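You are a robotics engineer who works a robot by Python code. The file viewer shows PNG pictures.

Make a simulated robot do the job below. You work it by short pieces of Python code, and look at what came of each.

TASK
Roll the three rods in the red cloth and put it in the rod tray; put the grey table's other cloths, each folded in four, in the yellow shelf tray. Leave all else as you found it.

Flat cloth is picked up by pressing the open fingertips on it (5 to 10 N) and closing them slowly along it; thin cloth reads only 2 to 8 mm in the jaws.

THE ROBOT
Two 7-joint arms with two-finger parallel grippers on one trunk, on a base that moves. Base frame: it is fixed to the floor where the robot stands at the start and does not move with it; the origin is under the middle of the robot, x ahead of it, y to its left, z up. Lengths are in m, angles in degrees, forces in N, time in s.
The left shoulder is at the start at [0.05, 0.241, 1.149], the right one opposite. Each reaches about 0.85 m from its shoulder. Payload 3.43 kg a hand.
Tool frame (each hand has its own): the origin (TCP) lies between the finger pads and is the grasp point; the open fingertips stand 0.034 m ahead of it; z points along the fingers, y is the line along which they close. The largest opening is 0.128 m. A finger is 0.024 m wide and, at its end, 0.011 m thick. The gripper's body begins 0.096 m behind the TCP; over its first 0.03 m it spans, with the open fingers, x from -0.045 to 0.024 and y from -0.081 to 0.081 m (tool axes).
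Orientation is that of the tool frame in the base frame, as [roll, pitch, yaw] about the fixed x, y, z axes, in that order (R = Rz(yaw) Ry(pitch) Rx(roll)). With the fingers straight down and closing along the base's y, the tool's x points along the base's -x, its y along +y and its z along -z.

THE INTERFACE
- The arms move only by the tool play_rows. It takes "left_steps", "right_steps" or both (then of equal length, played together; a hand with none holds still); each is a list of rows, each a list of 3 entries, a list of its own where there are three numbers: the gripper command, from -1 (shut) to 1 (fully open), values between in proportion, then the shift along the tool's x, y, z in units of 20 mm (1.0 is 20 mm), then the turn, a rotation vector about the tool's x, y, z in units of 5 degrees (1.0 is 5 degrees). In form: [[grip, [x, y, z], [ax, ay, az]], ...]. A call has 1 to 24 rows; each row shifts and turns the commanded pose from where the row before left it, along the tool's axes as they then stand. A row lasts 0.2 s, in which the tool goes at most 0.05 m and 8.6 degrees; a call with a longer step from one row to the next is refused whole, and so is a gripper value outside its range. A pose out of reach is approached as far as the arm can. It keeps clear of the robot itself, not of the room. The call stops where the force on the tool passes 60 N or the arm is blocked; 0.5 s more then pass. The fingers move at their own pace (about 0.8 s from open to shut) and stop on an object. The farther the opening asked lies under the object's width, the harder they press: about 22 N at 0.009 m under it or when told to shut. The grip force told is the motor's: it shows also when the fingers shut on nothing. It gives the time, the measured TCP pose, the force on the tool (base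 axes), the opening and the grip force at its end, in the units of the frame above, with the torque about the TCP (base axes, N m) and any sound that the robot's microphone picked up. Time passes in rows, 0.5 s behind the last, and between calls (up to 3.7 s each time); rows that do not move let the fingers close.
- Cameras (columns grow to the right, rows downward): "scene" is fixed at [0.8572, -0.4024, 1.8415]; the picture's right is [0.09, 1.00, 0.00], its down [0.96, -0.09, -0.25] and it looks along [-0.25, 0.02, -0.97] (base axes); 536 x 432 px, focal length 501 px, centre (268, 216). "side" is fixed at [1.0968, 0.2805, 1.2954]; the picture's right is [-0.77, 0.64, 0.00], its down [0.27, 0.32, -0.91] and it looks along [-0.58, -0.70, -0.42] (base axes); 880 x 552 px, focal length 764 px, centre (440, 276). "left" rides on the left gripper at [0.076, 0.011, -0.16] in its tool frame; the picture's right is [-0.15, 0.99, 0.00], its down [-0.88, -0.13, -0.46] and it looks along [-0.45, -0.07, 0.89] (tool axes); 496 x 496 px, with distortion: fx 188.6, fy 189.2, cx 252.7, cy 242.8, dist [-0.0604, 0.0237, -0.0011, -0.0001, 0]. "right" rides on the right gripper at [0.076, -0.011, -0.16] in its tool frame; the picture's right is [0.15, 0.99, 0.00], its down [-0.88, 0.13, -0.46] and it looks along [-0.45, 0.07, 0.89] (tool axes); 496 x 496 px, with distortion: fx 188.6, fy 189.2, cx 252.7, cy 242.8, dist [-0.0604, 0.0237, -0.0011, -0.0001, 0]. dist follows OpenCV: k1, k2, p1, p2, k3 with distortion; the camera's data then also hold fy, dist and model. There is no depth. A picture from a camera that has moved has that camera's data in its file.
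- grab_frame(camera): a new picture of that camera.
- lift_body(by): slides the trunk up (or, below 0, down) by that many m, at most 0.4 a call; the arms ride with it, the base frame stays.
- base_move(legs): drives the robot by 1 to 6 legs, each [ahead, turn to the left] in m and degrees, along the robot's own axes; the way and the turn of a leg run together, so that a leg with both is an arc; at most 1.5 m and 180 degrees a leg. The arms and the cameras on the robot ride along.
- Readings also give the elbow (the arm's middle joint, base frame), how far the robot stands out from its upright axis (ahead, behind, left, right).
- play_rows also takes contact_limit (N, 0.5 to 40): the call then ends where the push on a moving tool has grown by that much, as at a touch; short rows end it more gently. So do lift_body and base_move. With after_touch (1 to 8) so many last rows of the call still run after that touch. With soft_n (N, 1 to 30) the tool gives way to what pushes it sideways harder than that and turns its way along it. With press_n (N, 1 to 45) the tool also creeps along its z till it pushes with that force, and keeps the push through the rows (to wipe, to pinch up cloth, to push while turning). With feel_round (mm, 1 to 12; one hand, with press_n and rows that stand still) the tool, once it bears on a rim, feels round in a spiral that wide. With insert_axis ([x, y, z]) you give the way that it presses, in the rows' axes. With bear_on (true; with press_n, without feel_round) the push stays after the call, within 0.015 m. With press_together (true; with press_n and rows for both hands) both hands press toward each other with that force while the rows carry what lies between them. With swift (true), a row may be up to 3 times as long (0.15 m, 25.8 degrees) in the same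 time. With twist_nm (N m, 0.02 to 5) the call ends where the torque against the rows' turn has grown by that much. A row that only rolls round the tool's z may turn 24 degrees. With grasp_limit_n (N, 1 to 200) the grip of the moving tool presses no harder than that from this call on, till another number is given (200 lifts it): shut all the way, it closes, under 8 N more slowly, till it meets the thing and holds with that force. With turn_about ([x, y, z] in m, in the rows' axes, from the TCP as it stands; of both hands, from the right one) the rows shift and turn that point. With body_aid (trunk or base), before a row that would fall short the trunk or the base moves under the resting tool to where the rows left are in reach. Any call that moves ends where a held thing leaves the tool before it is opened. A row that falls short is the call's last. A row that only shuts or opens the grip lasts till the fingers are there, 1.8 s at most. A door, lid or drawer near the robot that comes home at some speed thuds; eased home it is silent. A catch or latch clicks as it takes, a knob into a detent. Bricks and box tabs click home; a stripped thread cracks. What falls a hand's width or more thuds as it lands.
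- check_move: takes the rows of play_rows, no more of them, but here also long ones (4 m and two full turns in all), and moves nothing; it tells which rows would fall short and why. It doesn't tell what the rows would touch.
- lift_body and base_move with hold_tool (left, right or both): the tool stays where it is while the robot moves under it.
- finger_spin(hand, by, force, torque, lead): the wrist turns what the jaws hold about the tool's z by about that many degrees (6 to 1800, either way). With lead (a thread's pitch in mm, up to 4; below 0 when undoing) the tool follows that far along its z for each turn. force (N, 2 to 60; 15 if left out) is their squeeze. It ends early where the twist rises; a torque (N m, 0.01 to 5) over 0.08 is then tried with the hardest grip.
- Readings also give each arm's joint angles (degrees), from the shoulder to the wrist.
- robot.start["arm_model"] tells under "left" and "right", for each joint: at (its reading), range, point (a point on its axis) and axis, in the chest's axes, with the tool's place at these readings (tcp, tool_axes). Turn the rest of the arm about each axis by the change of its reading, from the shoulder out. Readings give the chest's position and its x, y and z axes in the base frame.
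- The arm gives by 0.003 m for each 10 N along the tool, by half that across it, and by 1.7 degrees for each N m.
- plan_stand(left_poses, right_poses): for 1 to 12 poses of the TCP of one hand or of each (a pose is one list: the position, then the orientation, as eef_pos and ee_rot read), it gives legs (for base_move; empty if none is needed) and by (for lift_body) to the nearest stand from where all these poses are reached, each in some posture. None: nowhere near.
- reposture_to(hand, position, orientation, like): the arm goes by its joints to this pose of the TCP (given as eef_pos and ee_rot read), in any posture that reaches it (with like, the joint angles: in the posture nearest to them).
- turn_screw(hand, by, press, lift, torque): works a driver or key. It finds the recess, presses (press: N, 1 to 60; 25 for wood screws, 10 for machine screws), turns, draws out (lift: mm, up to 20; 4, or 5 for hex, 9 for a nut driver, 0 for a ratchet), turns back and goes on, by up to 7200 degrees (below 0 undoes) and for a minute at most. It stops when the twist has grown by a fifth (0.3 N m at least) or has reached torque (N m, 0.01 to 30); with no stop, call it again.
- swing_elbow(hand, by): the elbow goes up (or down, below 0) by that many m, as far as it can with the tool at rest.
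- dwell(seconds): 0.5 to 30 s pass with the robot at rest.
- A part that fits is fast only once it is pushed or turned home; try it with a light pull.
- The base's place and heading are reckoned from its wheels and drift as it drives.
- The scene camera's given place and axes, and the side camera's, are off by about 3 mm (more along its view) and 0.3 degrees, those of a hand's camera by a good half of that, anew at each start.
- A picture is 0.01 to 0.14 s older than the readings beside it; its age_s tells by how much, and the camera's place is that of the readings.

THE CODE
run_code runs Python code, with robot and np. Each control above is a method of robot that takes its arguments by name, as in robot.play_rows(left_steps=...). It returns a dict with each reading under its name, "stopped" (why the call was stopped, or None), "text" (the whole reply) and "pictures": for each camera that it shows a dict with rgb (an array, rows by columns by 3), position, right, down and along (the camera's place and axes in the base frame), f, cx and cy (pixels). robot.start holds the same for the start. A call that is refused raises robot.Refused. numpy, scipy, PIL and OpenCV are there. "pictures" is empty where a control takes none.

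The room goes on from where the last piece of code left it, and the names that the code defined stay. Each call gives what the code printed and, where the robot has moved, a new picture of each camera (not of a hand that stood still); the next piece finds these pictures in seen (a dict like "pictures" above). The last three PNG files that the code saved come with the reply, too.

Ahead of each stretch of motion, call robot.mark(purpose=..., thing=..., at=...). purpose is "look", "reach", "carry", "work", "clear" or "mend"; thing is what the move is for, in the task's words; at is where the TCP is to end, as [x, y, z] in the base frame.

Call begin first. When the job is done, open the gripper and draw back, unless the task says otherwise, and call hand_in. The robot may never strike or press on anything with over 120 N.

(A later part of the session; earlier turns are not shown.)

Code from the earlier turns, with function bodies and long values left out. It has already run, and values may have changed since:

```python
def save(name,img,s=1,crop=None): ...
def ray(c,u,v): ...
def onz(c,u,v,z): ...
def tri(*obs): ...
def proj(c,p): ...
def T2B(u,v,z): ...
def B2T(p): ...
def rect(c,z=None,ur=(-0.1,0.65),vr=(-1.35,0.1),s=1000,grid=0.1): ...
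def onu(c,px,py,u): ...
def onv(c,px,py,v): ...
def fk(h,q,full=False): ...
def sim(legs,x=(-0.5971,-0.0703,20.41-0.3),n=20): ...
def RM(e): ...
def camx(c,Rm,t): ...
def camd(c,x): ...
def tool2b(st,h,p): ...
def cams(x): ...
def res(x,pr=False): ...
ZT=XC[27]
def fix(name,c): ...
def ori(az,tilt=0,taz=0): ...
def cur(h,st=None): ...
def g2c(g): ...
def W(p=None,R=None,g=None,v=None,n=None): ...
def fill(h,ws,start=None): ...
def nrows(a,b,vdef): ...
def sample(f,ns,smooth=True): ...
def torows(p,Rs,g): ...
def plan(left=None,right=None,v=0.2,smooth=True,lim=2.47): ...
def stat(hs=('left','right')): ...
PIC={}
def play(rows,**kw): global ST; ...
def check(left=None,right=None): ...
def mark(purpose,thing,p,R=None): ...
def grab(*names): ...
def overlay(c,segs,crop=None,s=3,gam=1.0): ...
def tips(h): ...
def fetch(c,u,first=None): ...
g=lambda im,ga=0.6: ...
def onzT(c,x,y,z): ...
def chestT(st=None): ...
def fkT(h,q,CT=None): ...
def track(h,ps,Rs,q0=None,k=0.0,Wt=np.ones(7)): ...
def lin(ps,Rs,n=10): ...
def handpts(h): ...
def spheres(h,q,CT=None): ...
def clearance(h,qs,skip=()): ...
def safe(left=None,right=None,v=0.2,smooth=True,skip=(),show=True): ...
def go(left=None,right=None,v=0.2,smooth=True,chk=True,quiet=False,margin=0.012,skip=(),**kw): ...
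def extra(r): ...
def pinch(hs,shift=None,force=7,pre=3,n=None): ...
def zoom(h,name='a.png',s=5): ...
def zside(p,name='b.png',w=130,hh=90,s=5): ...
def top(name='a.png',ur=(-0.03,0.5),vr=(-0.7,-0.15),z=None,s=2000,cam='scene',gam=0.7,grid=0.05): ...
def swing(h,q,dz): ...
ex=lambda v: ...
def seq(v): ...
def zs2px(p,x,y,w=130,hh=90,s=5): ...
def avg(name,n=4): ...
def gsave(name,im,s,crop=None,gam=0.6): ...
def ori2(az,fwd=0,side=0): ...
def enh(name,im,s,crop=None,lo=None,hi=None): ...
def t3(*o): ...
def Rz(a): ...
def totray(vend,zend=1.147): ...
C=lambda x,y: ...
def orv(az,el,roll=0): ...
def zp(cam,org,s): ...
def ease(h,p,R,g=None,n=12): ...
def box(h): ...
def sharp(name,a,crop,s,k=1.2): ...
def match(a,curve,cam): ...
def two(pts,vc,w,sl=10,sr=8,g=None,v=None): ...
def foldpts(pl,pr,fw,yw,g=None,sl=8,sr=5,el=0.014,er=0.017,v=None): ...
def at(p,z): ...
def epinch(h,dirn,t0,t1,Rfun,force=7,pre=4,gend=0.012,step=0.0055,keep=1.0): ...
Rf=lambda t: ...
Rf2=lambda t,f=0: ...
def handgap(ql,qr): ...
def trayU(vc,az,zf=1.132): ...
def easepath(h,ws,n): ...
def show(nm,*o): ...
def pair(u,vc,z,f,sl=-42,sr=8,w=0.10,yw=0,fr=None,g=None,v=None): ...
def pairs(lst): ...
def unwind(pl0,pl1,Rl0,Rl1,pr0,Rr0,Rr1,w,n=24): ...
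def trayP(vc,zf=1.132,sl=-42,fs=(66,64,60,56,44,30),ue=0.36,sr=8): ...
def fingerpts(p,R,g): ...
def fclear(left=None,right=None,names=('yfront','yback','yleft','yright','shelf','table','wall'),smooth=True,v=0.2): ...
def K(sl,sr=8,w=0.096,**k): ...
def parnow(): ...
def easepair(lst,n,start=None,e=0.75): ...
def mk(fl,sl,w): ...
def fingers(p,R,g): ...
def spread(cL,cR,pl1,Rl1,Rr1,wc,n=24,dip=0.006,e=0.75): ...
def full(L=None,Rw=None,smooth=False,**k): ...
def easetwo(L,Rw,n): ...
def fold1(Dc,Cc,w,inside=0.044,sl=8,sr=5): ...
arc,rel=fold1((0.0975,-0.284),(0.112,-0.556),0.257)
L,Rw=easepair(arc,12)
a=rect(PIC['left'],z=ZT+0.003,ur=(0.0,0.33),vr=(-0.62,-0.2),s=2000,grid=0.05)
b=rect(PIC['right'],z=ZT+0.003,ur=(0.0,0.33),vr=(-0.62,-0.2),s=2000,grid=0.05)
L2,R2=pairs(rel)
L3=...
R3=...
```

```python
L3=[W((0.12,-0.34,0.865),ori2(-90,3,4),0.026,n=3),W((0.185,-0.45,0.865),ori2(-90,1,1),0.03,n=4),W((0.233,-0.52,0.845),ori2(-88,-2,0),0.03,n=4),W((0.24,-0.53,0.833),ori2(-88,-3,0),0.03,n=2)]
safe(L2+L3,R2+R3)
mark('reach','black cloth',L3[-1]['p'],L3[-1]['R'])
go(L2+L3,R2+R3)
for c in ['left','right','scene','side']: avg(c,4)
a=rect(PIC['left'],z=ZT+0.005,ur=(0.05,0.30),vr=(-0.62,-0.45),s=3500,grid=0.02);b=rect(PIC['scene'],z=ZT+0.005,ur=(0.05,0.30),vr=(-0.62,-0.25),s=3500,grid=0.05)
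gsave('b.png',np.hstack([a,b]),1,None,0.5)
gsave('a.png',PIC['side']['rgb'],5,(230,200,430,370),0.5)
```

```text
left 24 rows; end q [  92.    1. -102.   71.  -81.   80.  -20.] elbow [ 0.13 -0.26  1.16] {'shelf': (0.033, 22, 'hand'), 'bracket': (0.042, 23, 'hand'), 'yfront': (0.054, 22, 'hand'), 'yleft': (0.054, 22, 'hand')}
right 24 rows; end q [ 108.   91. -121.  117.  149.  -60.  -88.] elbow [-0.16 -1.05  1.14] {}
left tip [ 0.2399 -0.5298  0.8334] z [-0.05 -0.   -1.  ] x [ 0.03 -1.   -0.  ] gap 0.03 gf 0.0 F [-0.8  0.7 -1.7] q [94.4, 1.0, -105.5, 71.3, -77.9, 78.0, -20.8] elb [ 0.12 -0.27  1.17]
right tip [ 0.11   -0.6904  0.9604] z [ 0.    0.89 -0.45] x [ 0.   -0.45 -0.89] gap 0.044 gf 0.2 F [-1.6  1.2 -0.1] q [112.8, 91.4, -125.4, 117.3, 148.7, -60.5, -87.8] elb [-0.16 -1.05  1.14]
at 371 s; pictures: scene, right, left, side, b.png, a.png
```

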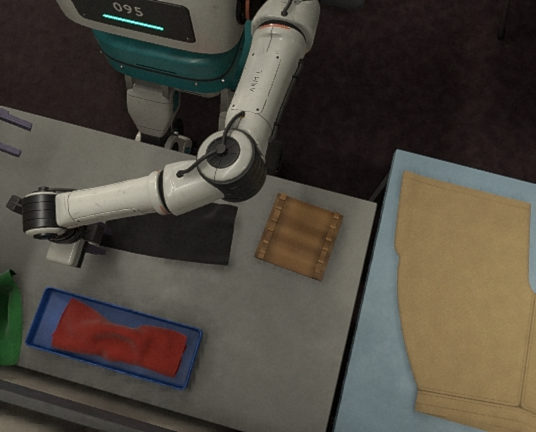

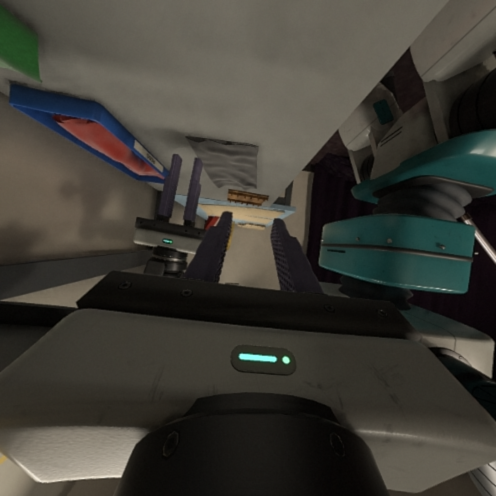

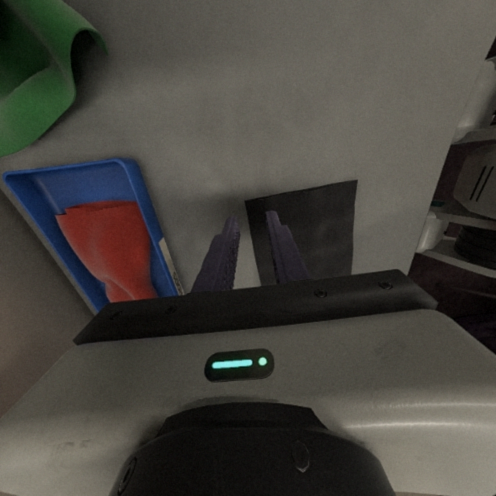

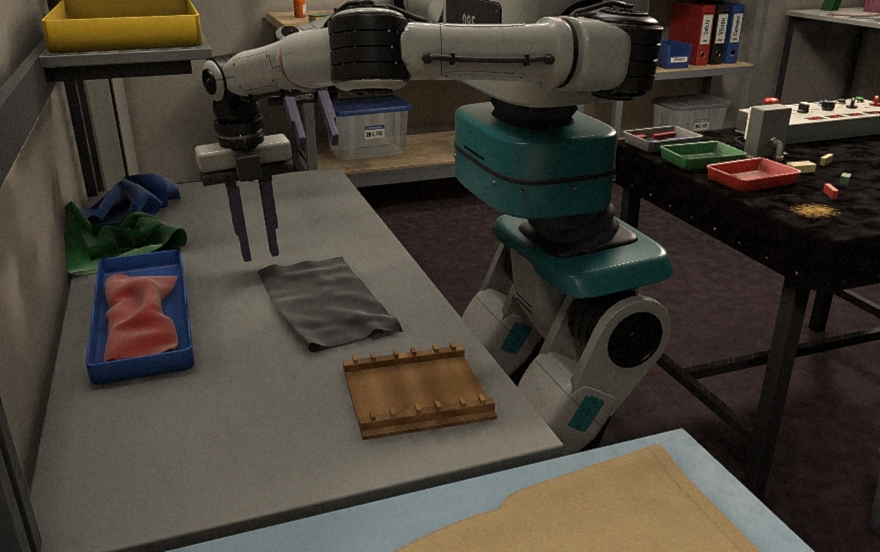

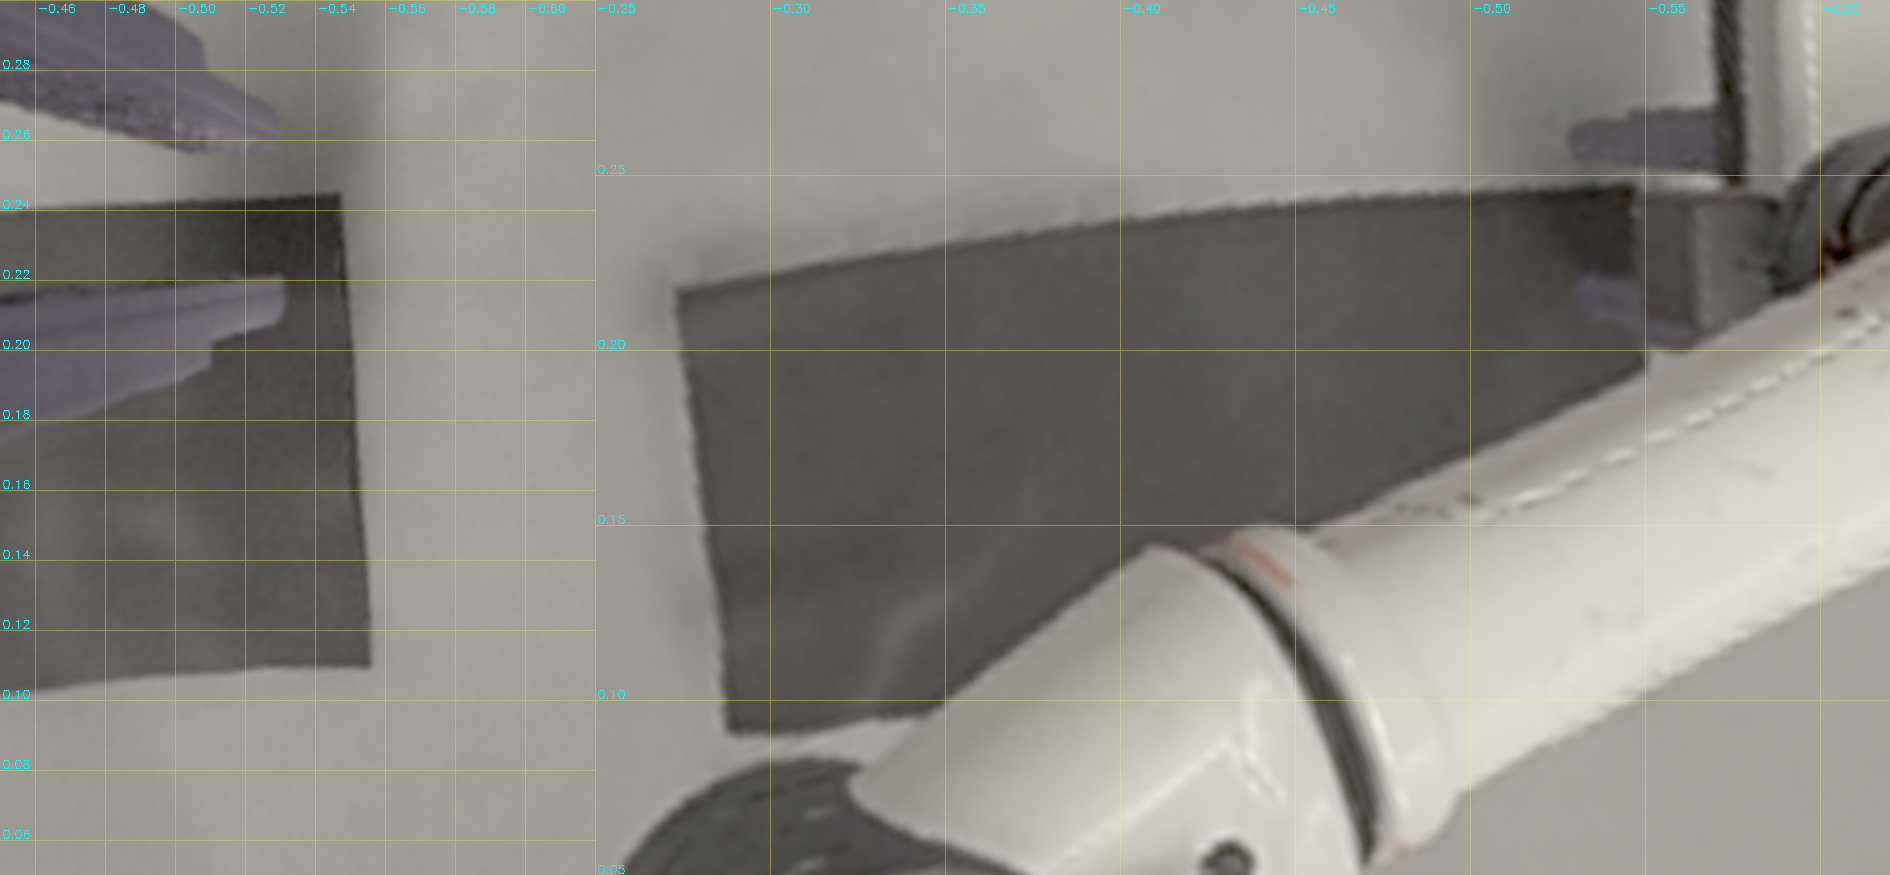

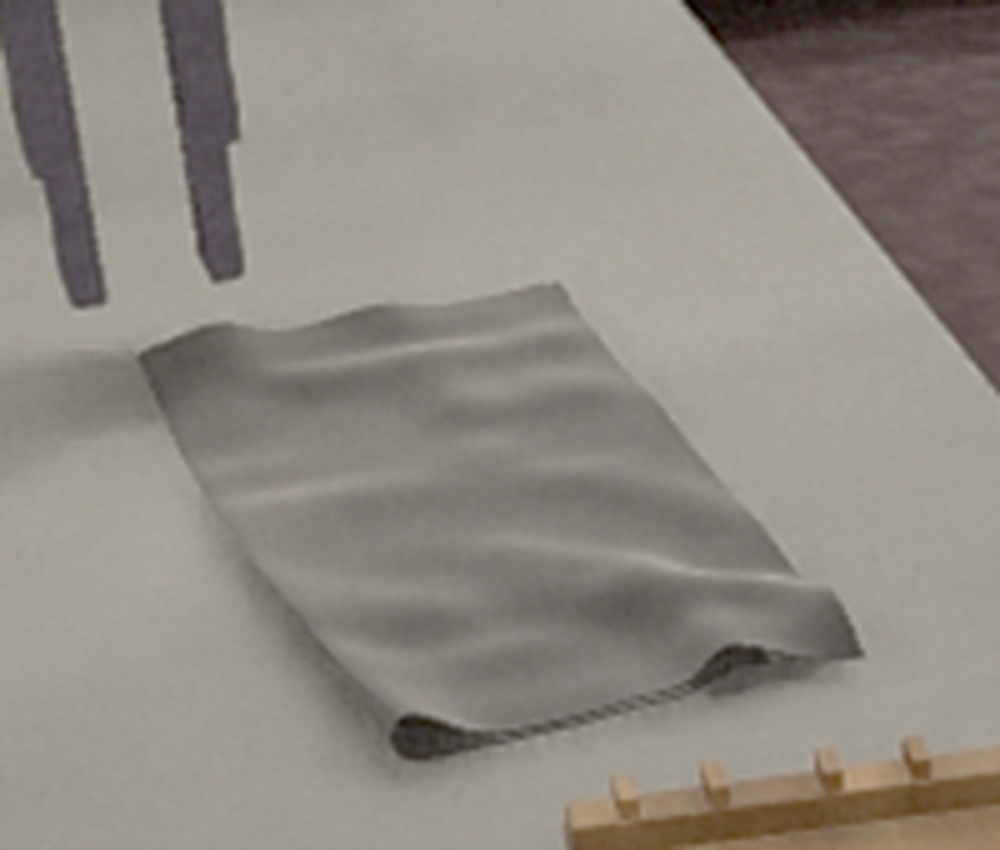

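```python
Rf=lambda t:Rz(3.5)@ori2(-90,t,0)
pp=np.array([0.2335,-0.533,0.8035])
mark('reach','black cloth',pp,Rf(-4))
go(ease('left',pp,Rf(-4),0.031,n=4),smooth=False)
avg('left',3);gsave('a.png',PIC['left']['rgb'],6,(190,160,330,290),0.5)
r=epinch('left',Rz(3.5)@np.array([-1.,0,0]),-4,-8,Rf,force=7,pre=3,step=0.005)
for c in ['left','right','side']: avg(c,4)
gsave('b.png',PIC['left']['rgb'],6,(190,160,380,290),0.5)
gsave('c.png',PIC['side']['rgb'],7,(230,220,370,320),0.5)
```

```text
left tip [ 0.234  -0.5321  0.8034] z [-0.07 -0.01 -1.  ] x [ 0.06 -1.    0.  ] gap 0.03 gf 0.1 F [ 1.3 -1.  -2.9] q [91.2, 0.4, -106.9, 70.4, -79.1, 75.6, -19.5] elb [ 0.13 -0.27  1.15]
left tip [ 0.2218 -0.5339  0.8019] z [-0.14 -0.01 -0.99] x [ 0.06 -1.   -0.  ] gap 0.0025 gf 22.3 F [-0.3 -1.1  6.5] q [89.9, -0.3, -106.0, 67.9, -76.4, 78.0, -21.4] elb [ 0.13 -0.27  1.14]
at 374 s; pictures: scene, left, side, a.png, b.png, c.png
```

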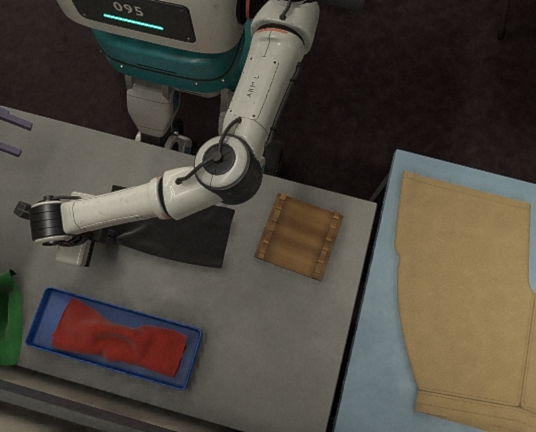

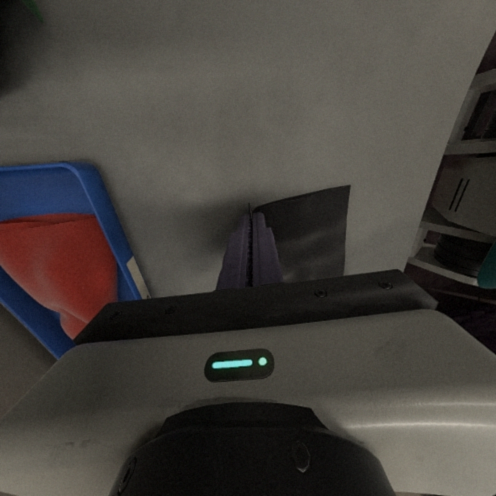

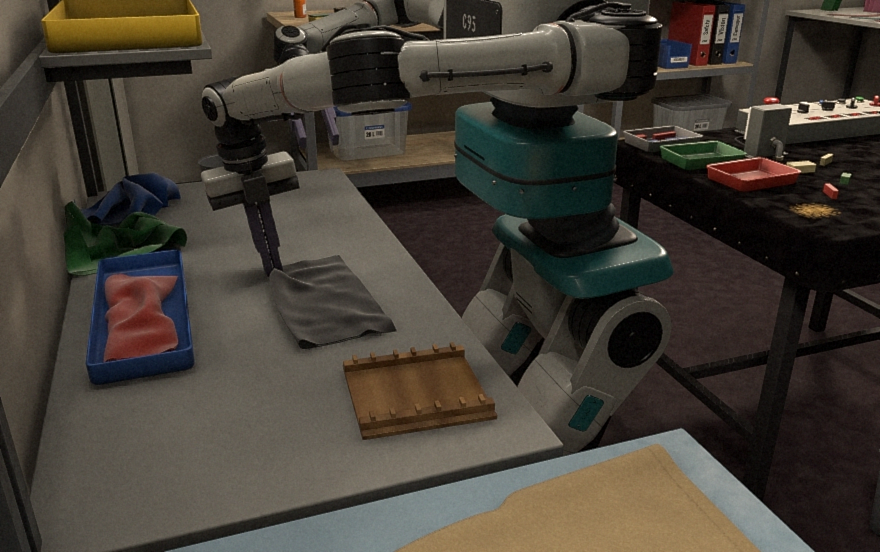

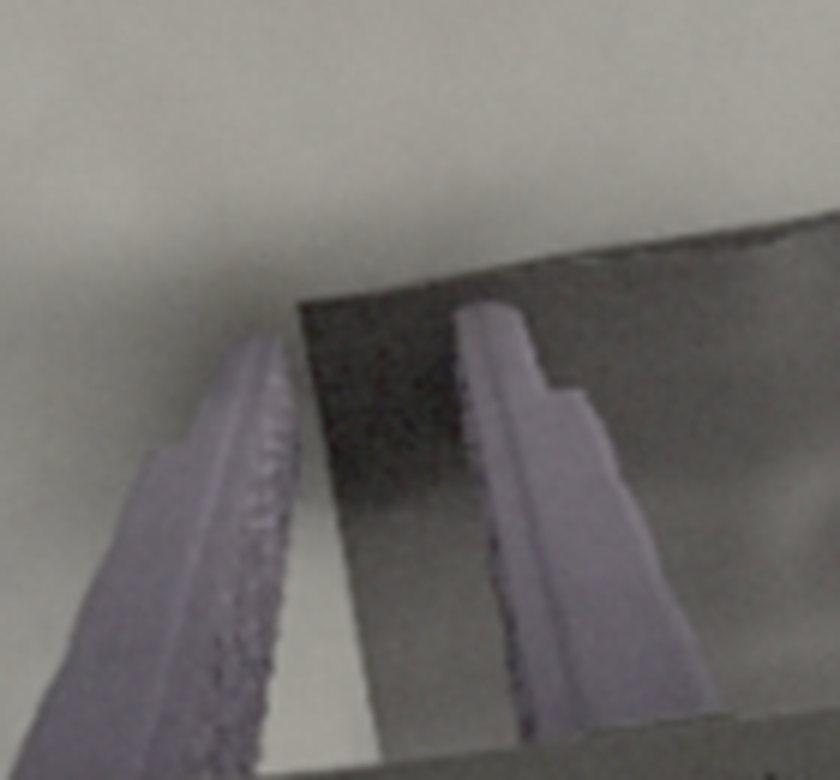

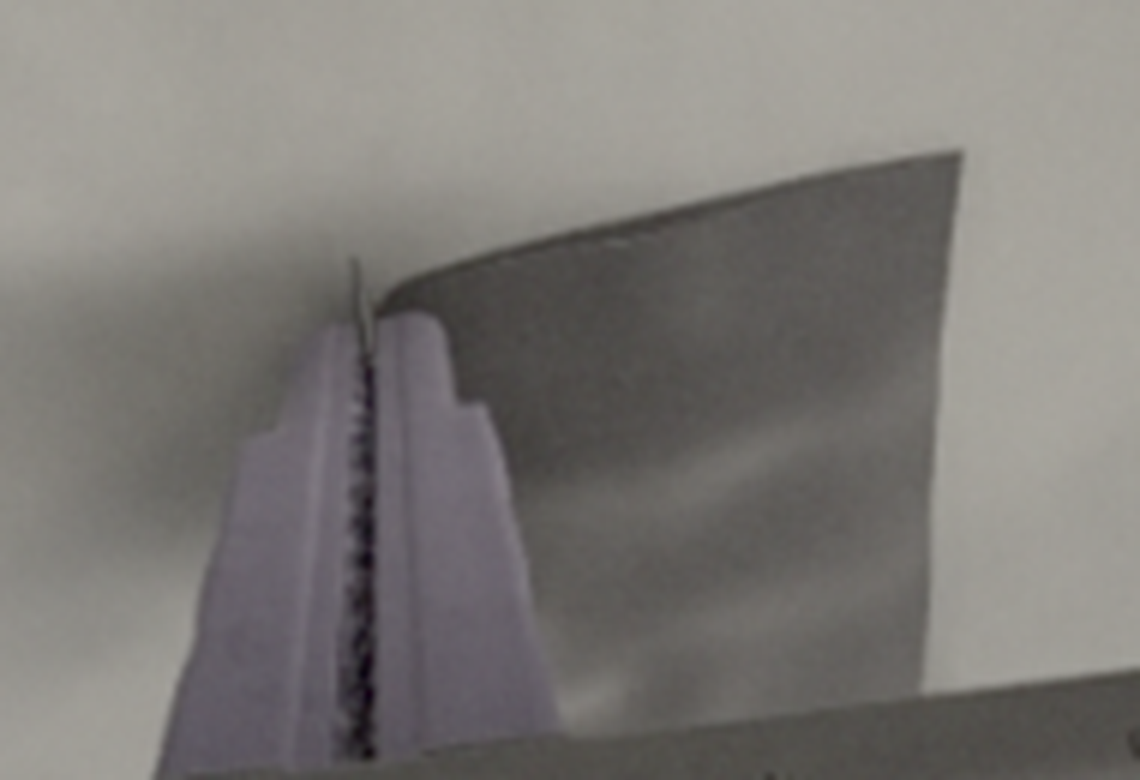

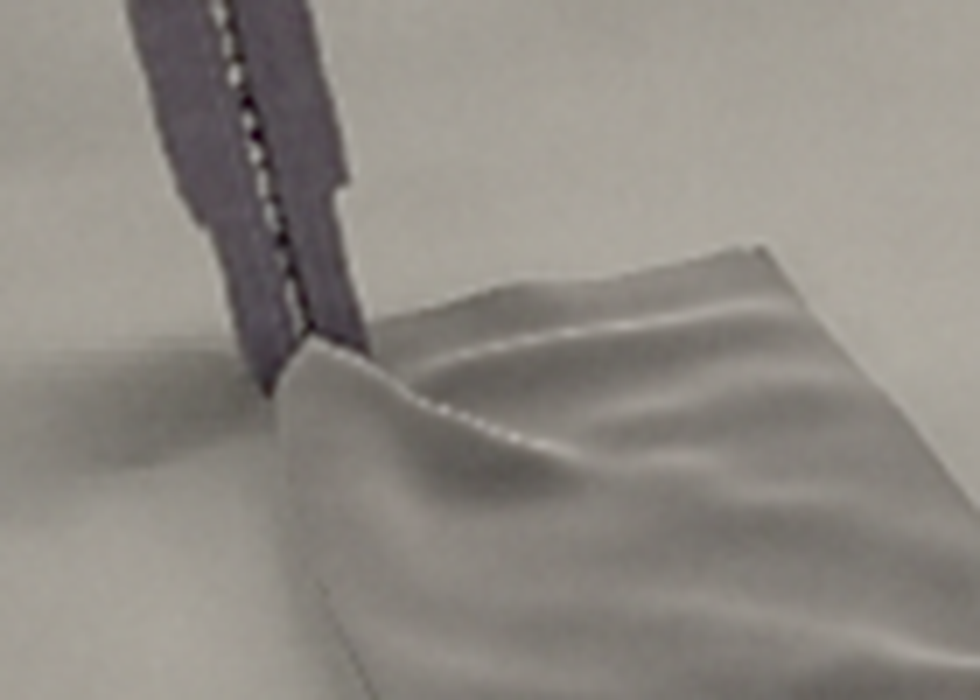

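```python
tip=np.array([0.16,-0.385,1.075]);Rh=ori2(-90,4,-24)
L=easepath('left',[W((0.212,-0.522,0.84),ori2(-88,-3,-4)),W((0.19,-0.475,0.92),ori2(-89,1,-12)),W((0.168,-0.415,1.02),ori2(-90,4,-20)),W(tip,Rh)],18)
Rw=ease('right',(0.14,-0.60,0.99),orv(90,-27,180),0.045,n=10);Rw=[W(n=1) for i in range(8)]+Rw
full(L,Rw)
mark('work','black cloth',tip,Rh)
go(L,Rw,smooth=False)
robot.dwell(seconds=1.0)
for c in ['left','right','scene','side']: avg(c,5)
sharp('a.png',PIC['right']['rgb']**0.5,(180,110,320,290),6,0.8)
sharp('b.png',PIC['left']['rgb']**0.5,(190,110,320,270),6,0.8)
gsave('c.png',PIC['side']['rgb'],4,(230,80,420,350),0.45)
```

```text
left 18 rows; end q [112.  51. -83. 113. -61.  83. -25.] elbow [ 0.   -0.02  1.23] {'shelf': (0.05, 3, 'hand'), 'bracket': (0.058, 1, 'hand')}
right 18 rows; end q [ 104.   76. -113.  121.  150.  -46.  -77.] elbow [-0.08 -1.03  1.16] {'shelf': (0.051, 17, 'hand')}
18 rows: every row is in reach
handgap 0.154
left tip [ 0.1608 -0.384   1.0717] z [ 0.06 -0.41 -0.91] x [-0.03 -0.91  0.41] gap 0.0025 gf 22.1 F [0.5 0.5 1.1] q [112.1, 51.6, -84.2, 113.0, -60.4, 82.2, -26.0] elb [ 0.   -0.02  1.23]
right tip [ 0.1406 -0.6002  0.9898] z [-0.    0.89 -0.45] x [ 0.   -0.45 -0.89] gap 0.044 gf 0.0 F [-0.6  0.1 -1.2] q [105.8, 76.1, -115.5, 120.5, 150.9, -45.8, -78.4] elb [-0.08 -1.03  1.17]
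at 380 s; pictures: scene, right, left, side, a.png, b.png, c.png
```

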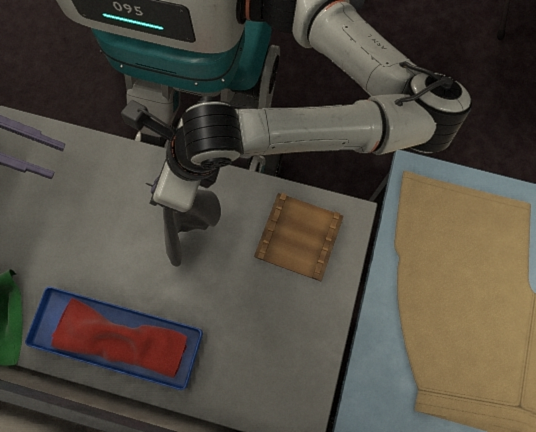

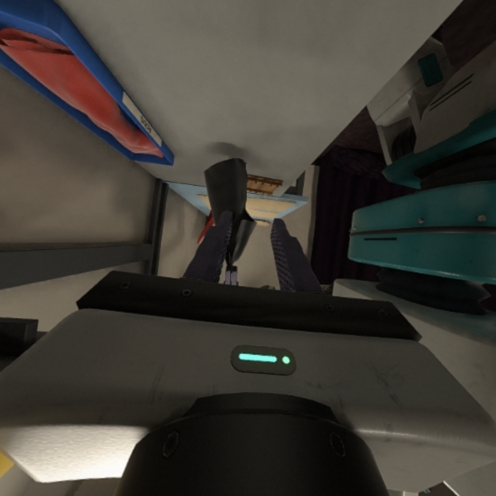

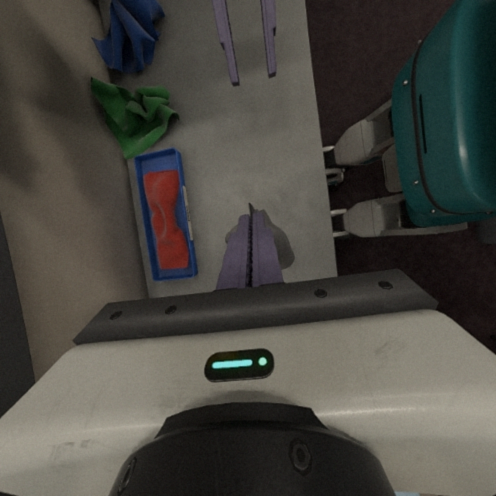

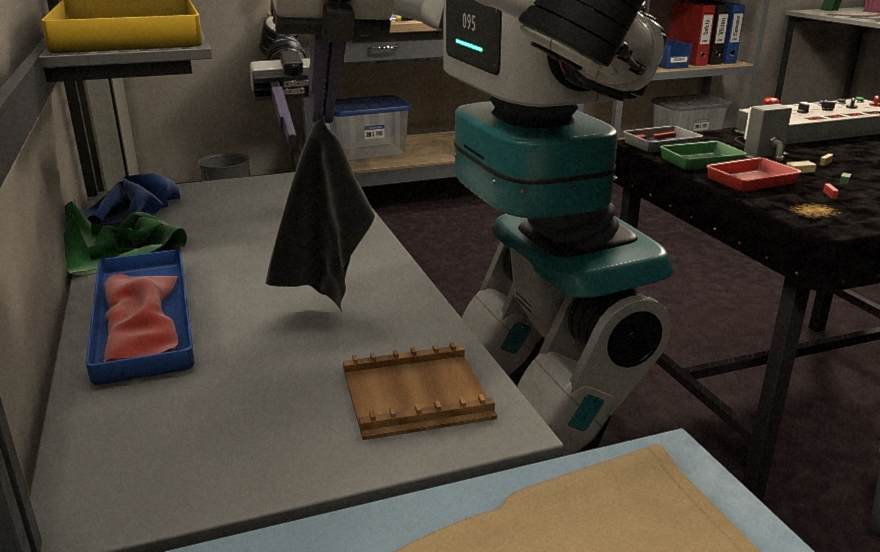

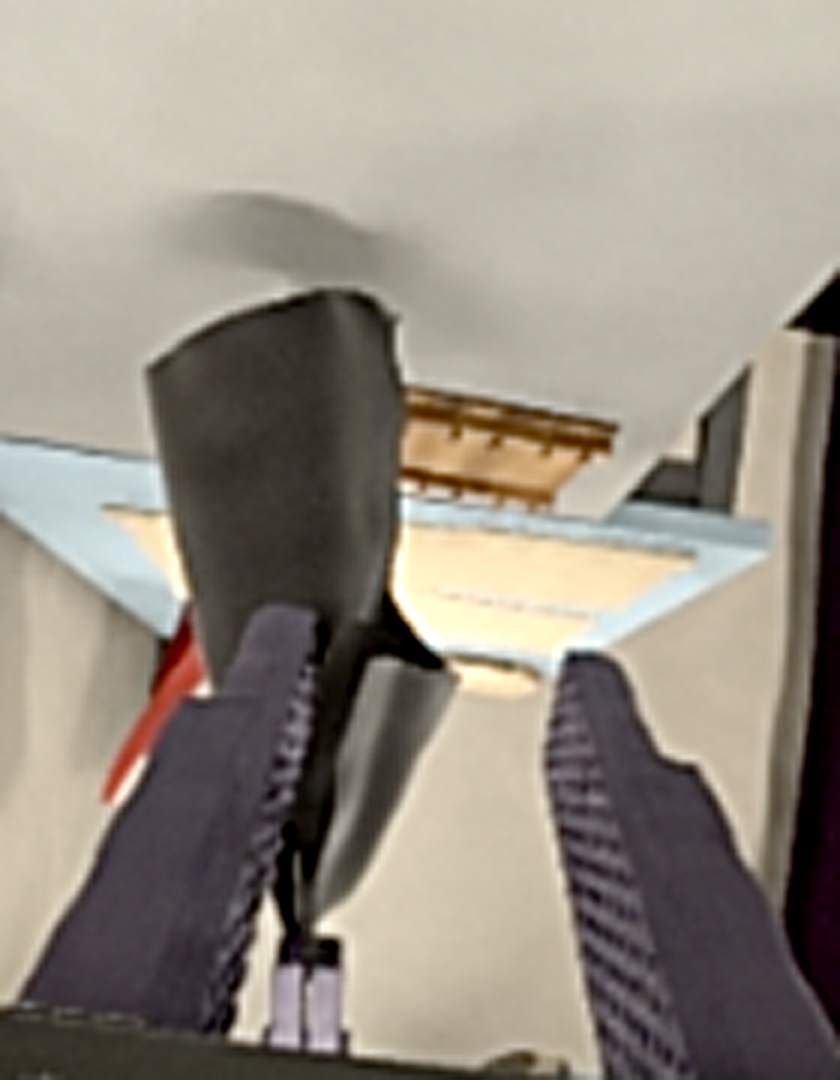

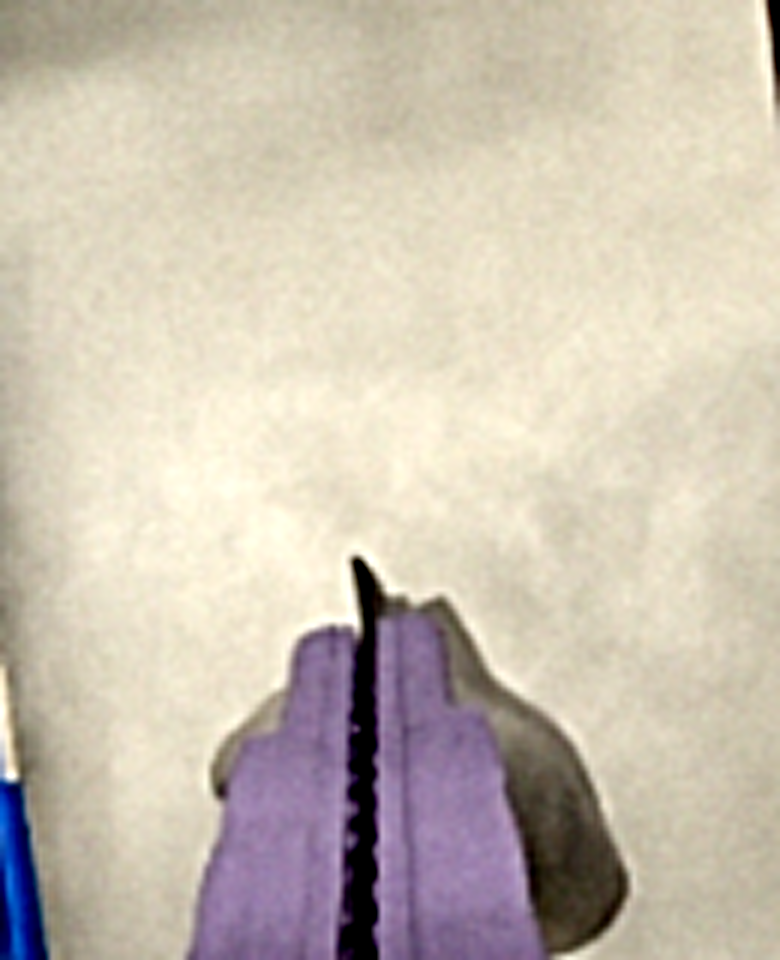

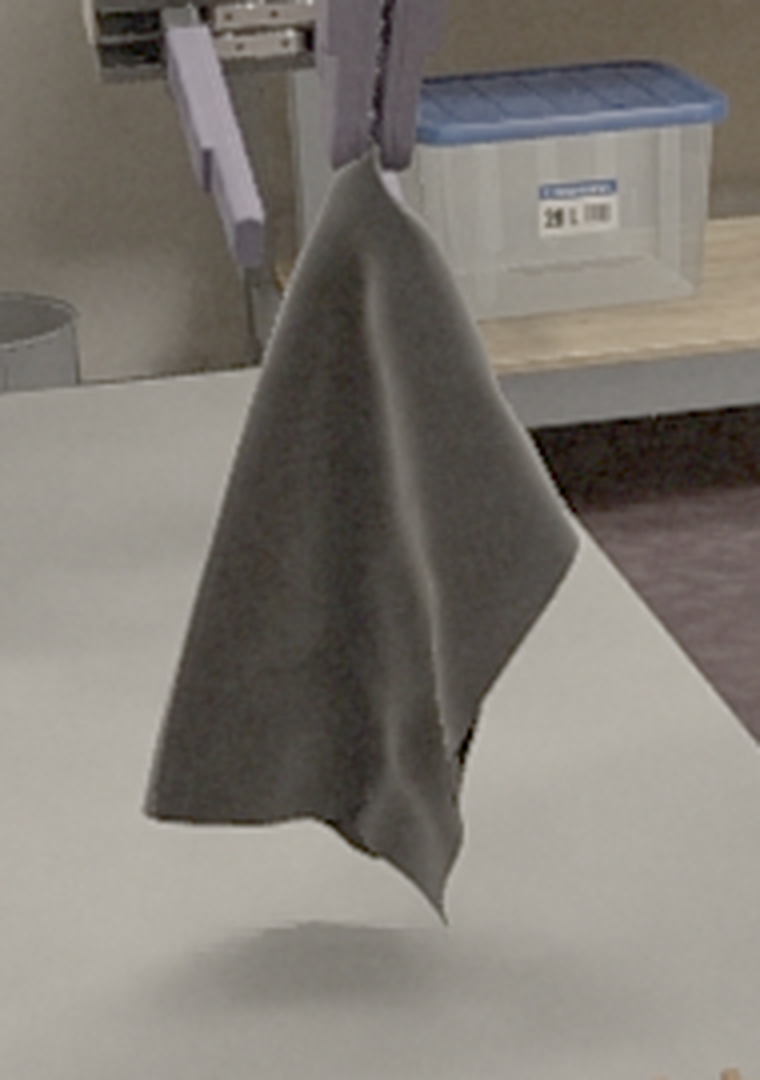

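```python
for c in ['left','right','scene','side']: avg(c,10)
sharp('a.png',PIC['right']['rgb']**0.4,(215,195,270,275),12,0.8)
sharp('b.png',PIC['left']['rgb']**0.5,(235,190,305,275),11,0.8)
sharp('c.png',PIC['scene']['rgb']**0.5,(150,170,240,275),9,0.8)
```

```text
at 380 s; pictures: a.png, b.png, c.png
```

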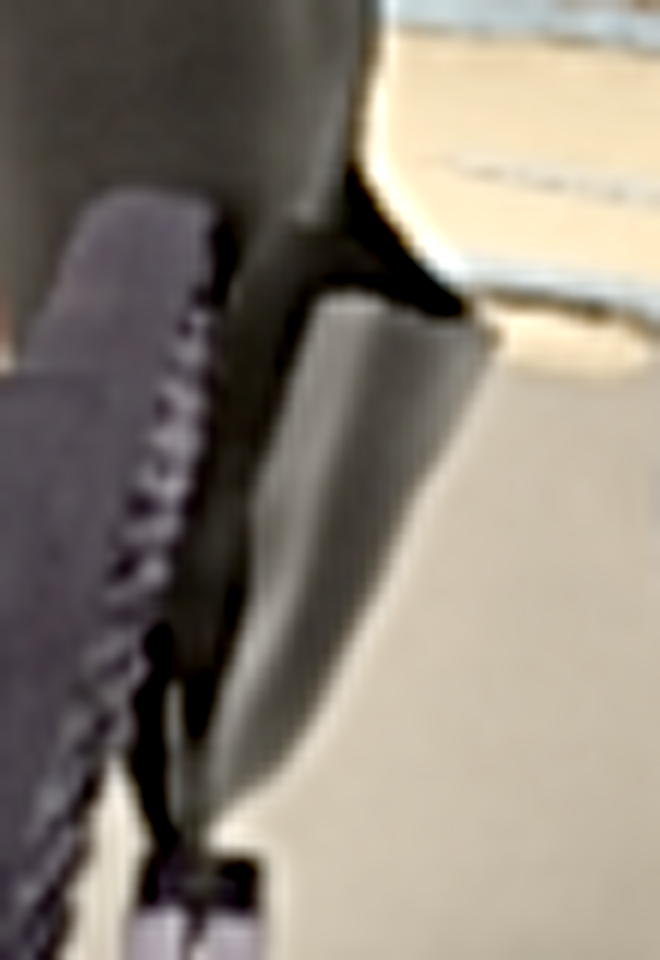

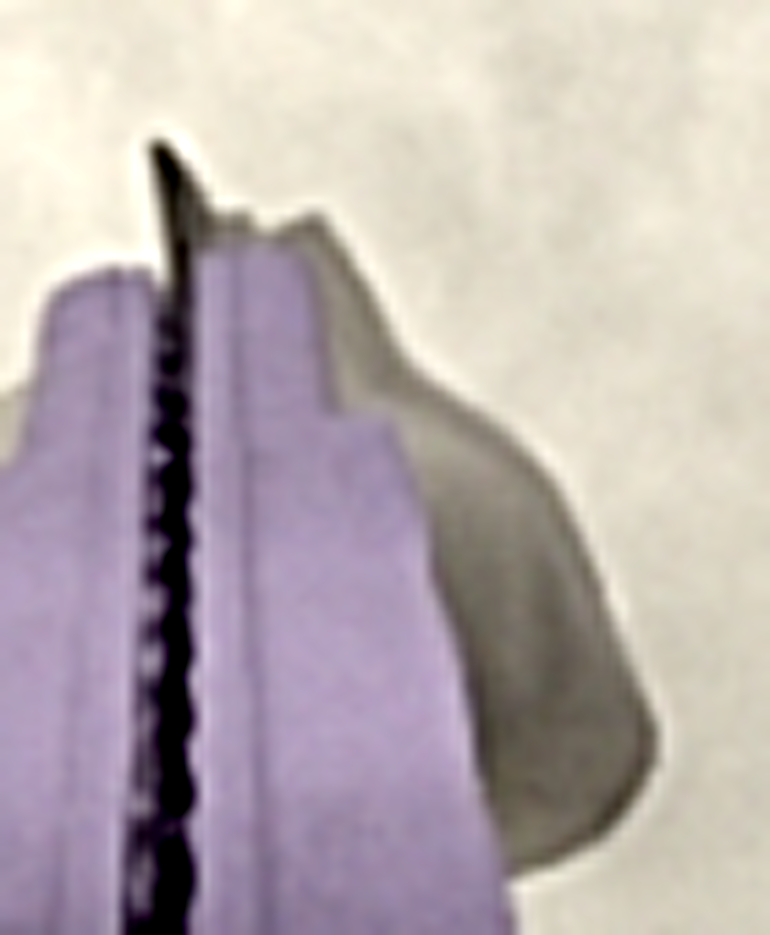

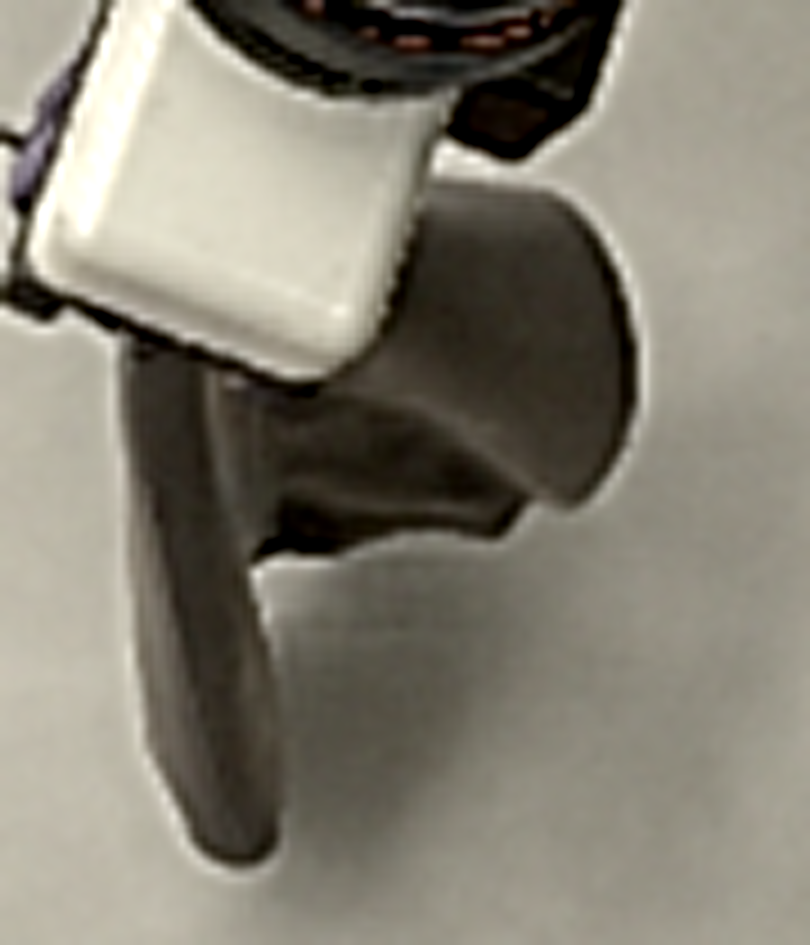

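```python
Rr=zp('right',(215,195),12);Lc=zp('left',(235,190),11);D=zp('side',(230,80),4)
print('outer',t3(Lc(318,215),Rr(322,295)),'inner',t3(Lc(235,215),Rr(280,232)), 'swap',t3(Lc(235,215),Rr(322,295)))
bot=[(322,295),(360,295),(420,315),(470,320),(497,340)]
for q in [(365,285),(405,365),(480,410),(550,480),(610,610),(657,745)]: print(q,match(Lc(*q),bot,Rr))
print('fold',t3(D(578,545),Rr(497,340)))
Rr0=zp('right',(180,110),6)
print('spine foot',t3(D(148,815),Rr0(150,372)),'foot',t3(D(445,920),Rr0(398,318)))
print('apex',match(Lc(160,142),[(175,680),(180,760),(185,850)],Rr))
```

```text
outer (array([ 0.1515, -0.4093,  0.9626]), np.float64(0.0003)) inner (array([ 0.1624, -0.4122,  0.9533]), np.float64(0.0019)) swap (array([ 0.1576, -0.411 ,  0.9633]), np.float64(0.0058))
(365, 285) (array([ 0.1457, -0.3982,  0.9605]), np.float64(0.0), array([357., 295.]))
(405, 365) (array([ 0.1415, -0.3856,  0.9595]), np.float64(0.0002), array([376., 300.]))
(480, 410) (array([ 0.1311, -0.3775,  0.9601]), np.float64(0.0001), array([429., 316.]))
(550, 480) (array([ 0.1221, -0.3657,  0.9587]), np.float64(0.0), array([472., 322.]))
(610, 610) (array([ 0.1157, -0.3453,  0.9591]), np.float64(0.0001), array([495., 338.]))
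(657, 745) (array([ 0.1122, -0.3239,  0.9572]), np.float64(0.0013), array([497., 340.]))
fold (array([ 0.1137, -0.3151,  0.9556]), np.float64(0.001))
spine foot (array([ 0.2519, -0.3646,  0.8596]), np.float64(0.0003)) foot (array([ 0.1594, -0.3434,  0.8148]), np.float64(0.0002))
apex (array([ 0.1623, -0.4079,  1.0608]), np.float64(0.0009), array([185., 842.]))
at 380 s; pictures: none, as the robot has not moved
```

```python
R1=Rz(-22)@ori2(-90,4,-24);tip=np.array((0.16,-0.385,1.052))
Rq=orv(91,-25,180);pre=np.array((0.145,-0.408,0.953))-0.04*Rq[:,2]
L=easepath('left',[W((0.16,-0.385,1.07),Rz(-17)@ori2(-90,4,-24)),W(tip,R1)],10);Rw=ease('right',pre,Rq,0.04,n=10)
full(L,Rw)
mark('reach','black cloth',pre,Rq)
go(L,Rw,smooth=False)
robot.dwell(seconds=1.0)
for c in ['left','right','scene','side']: avg(c,8)
sharp('a.png',PIC['right']['rgb']**0.4,(195,160,305,290),8,0.8)
sharp('b.png',PIC['left']['rgb']**0.5,(215,150,325,275),8,0.8)
```

```text
left 10 rows; end q [104.  48. -81. 106. -58.  88. -50.] elbow [ 0.03 -0.04  1.21] {}
right 10 rows; end q [  96.   49. -110.  120.  144.  -20.  -66.] elbow [ 0.04 -0.96  1.17] {'shelf': (0.05, 2, 'hand')}
10 rows: every row is in reach
handgap 0.205
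left tip [ 0.1601 -0.3854  1.0516] z [-0.09 -0.4  -0.91] x [-0.37 -0.84  0.4 ] gap 0.0025 gf 21.9 F [-1.5 -1.3  0.5] q [107.5, 48.0, -84.5, 106.1, -56.9, 86.2, -51.3] elb [ 0.02 -0.04  1.22]
right tip [ 0.1454 -0.4443  0.97  ] z [-0.01  0.9  -0.43] x [ 0.   -0.43 -0.9 ] gap 0.0409 gf 0.0 F [-1.2 -1.  -0.7] q [93.7, 49.6, -107.3, 120.6, 138.7, -21.2, -60.3] elb [ 0.04 -0.96  1.16]
at 383 s; pictures: scene, right, left, side, a.png, b.png
```

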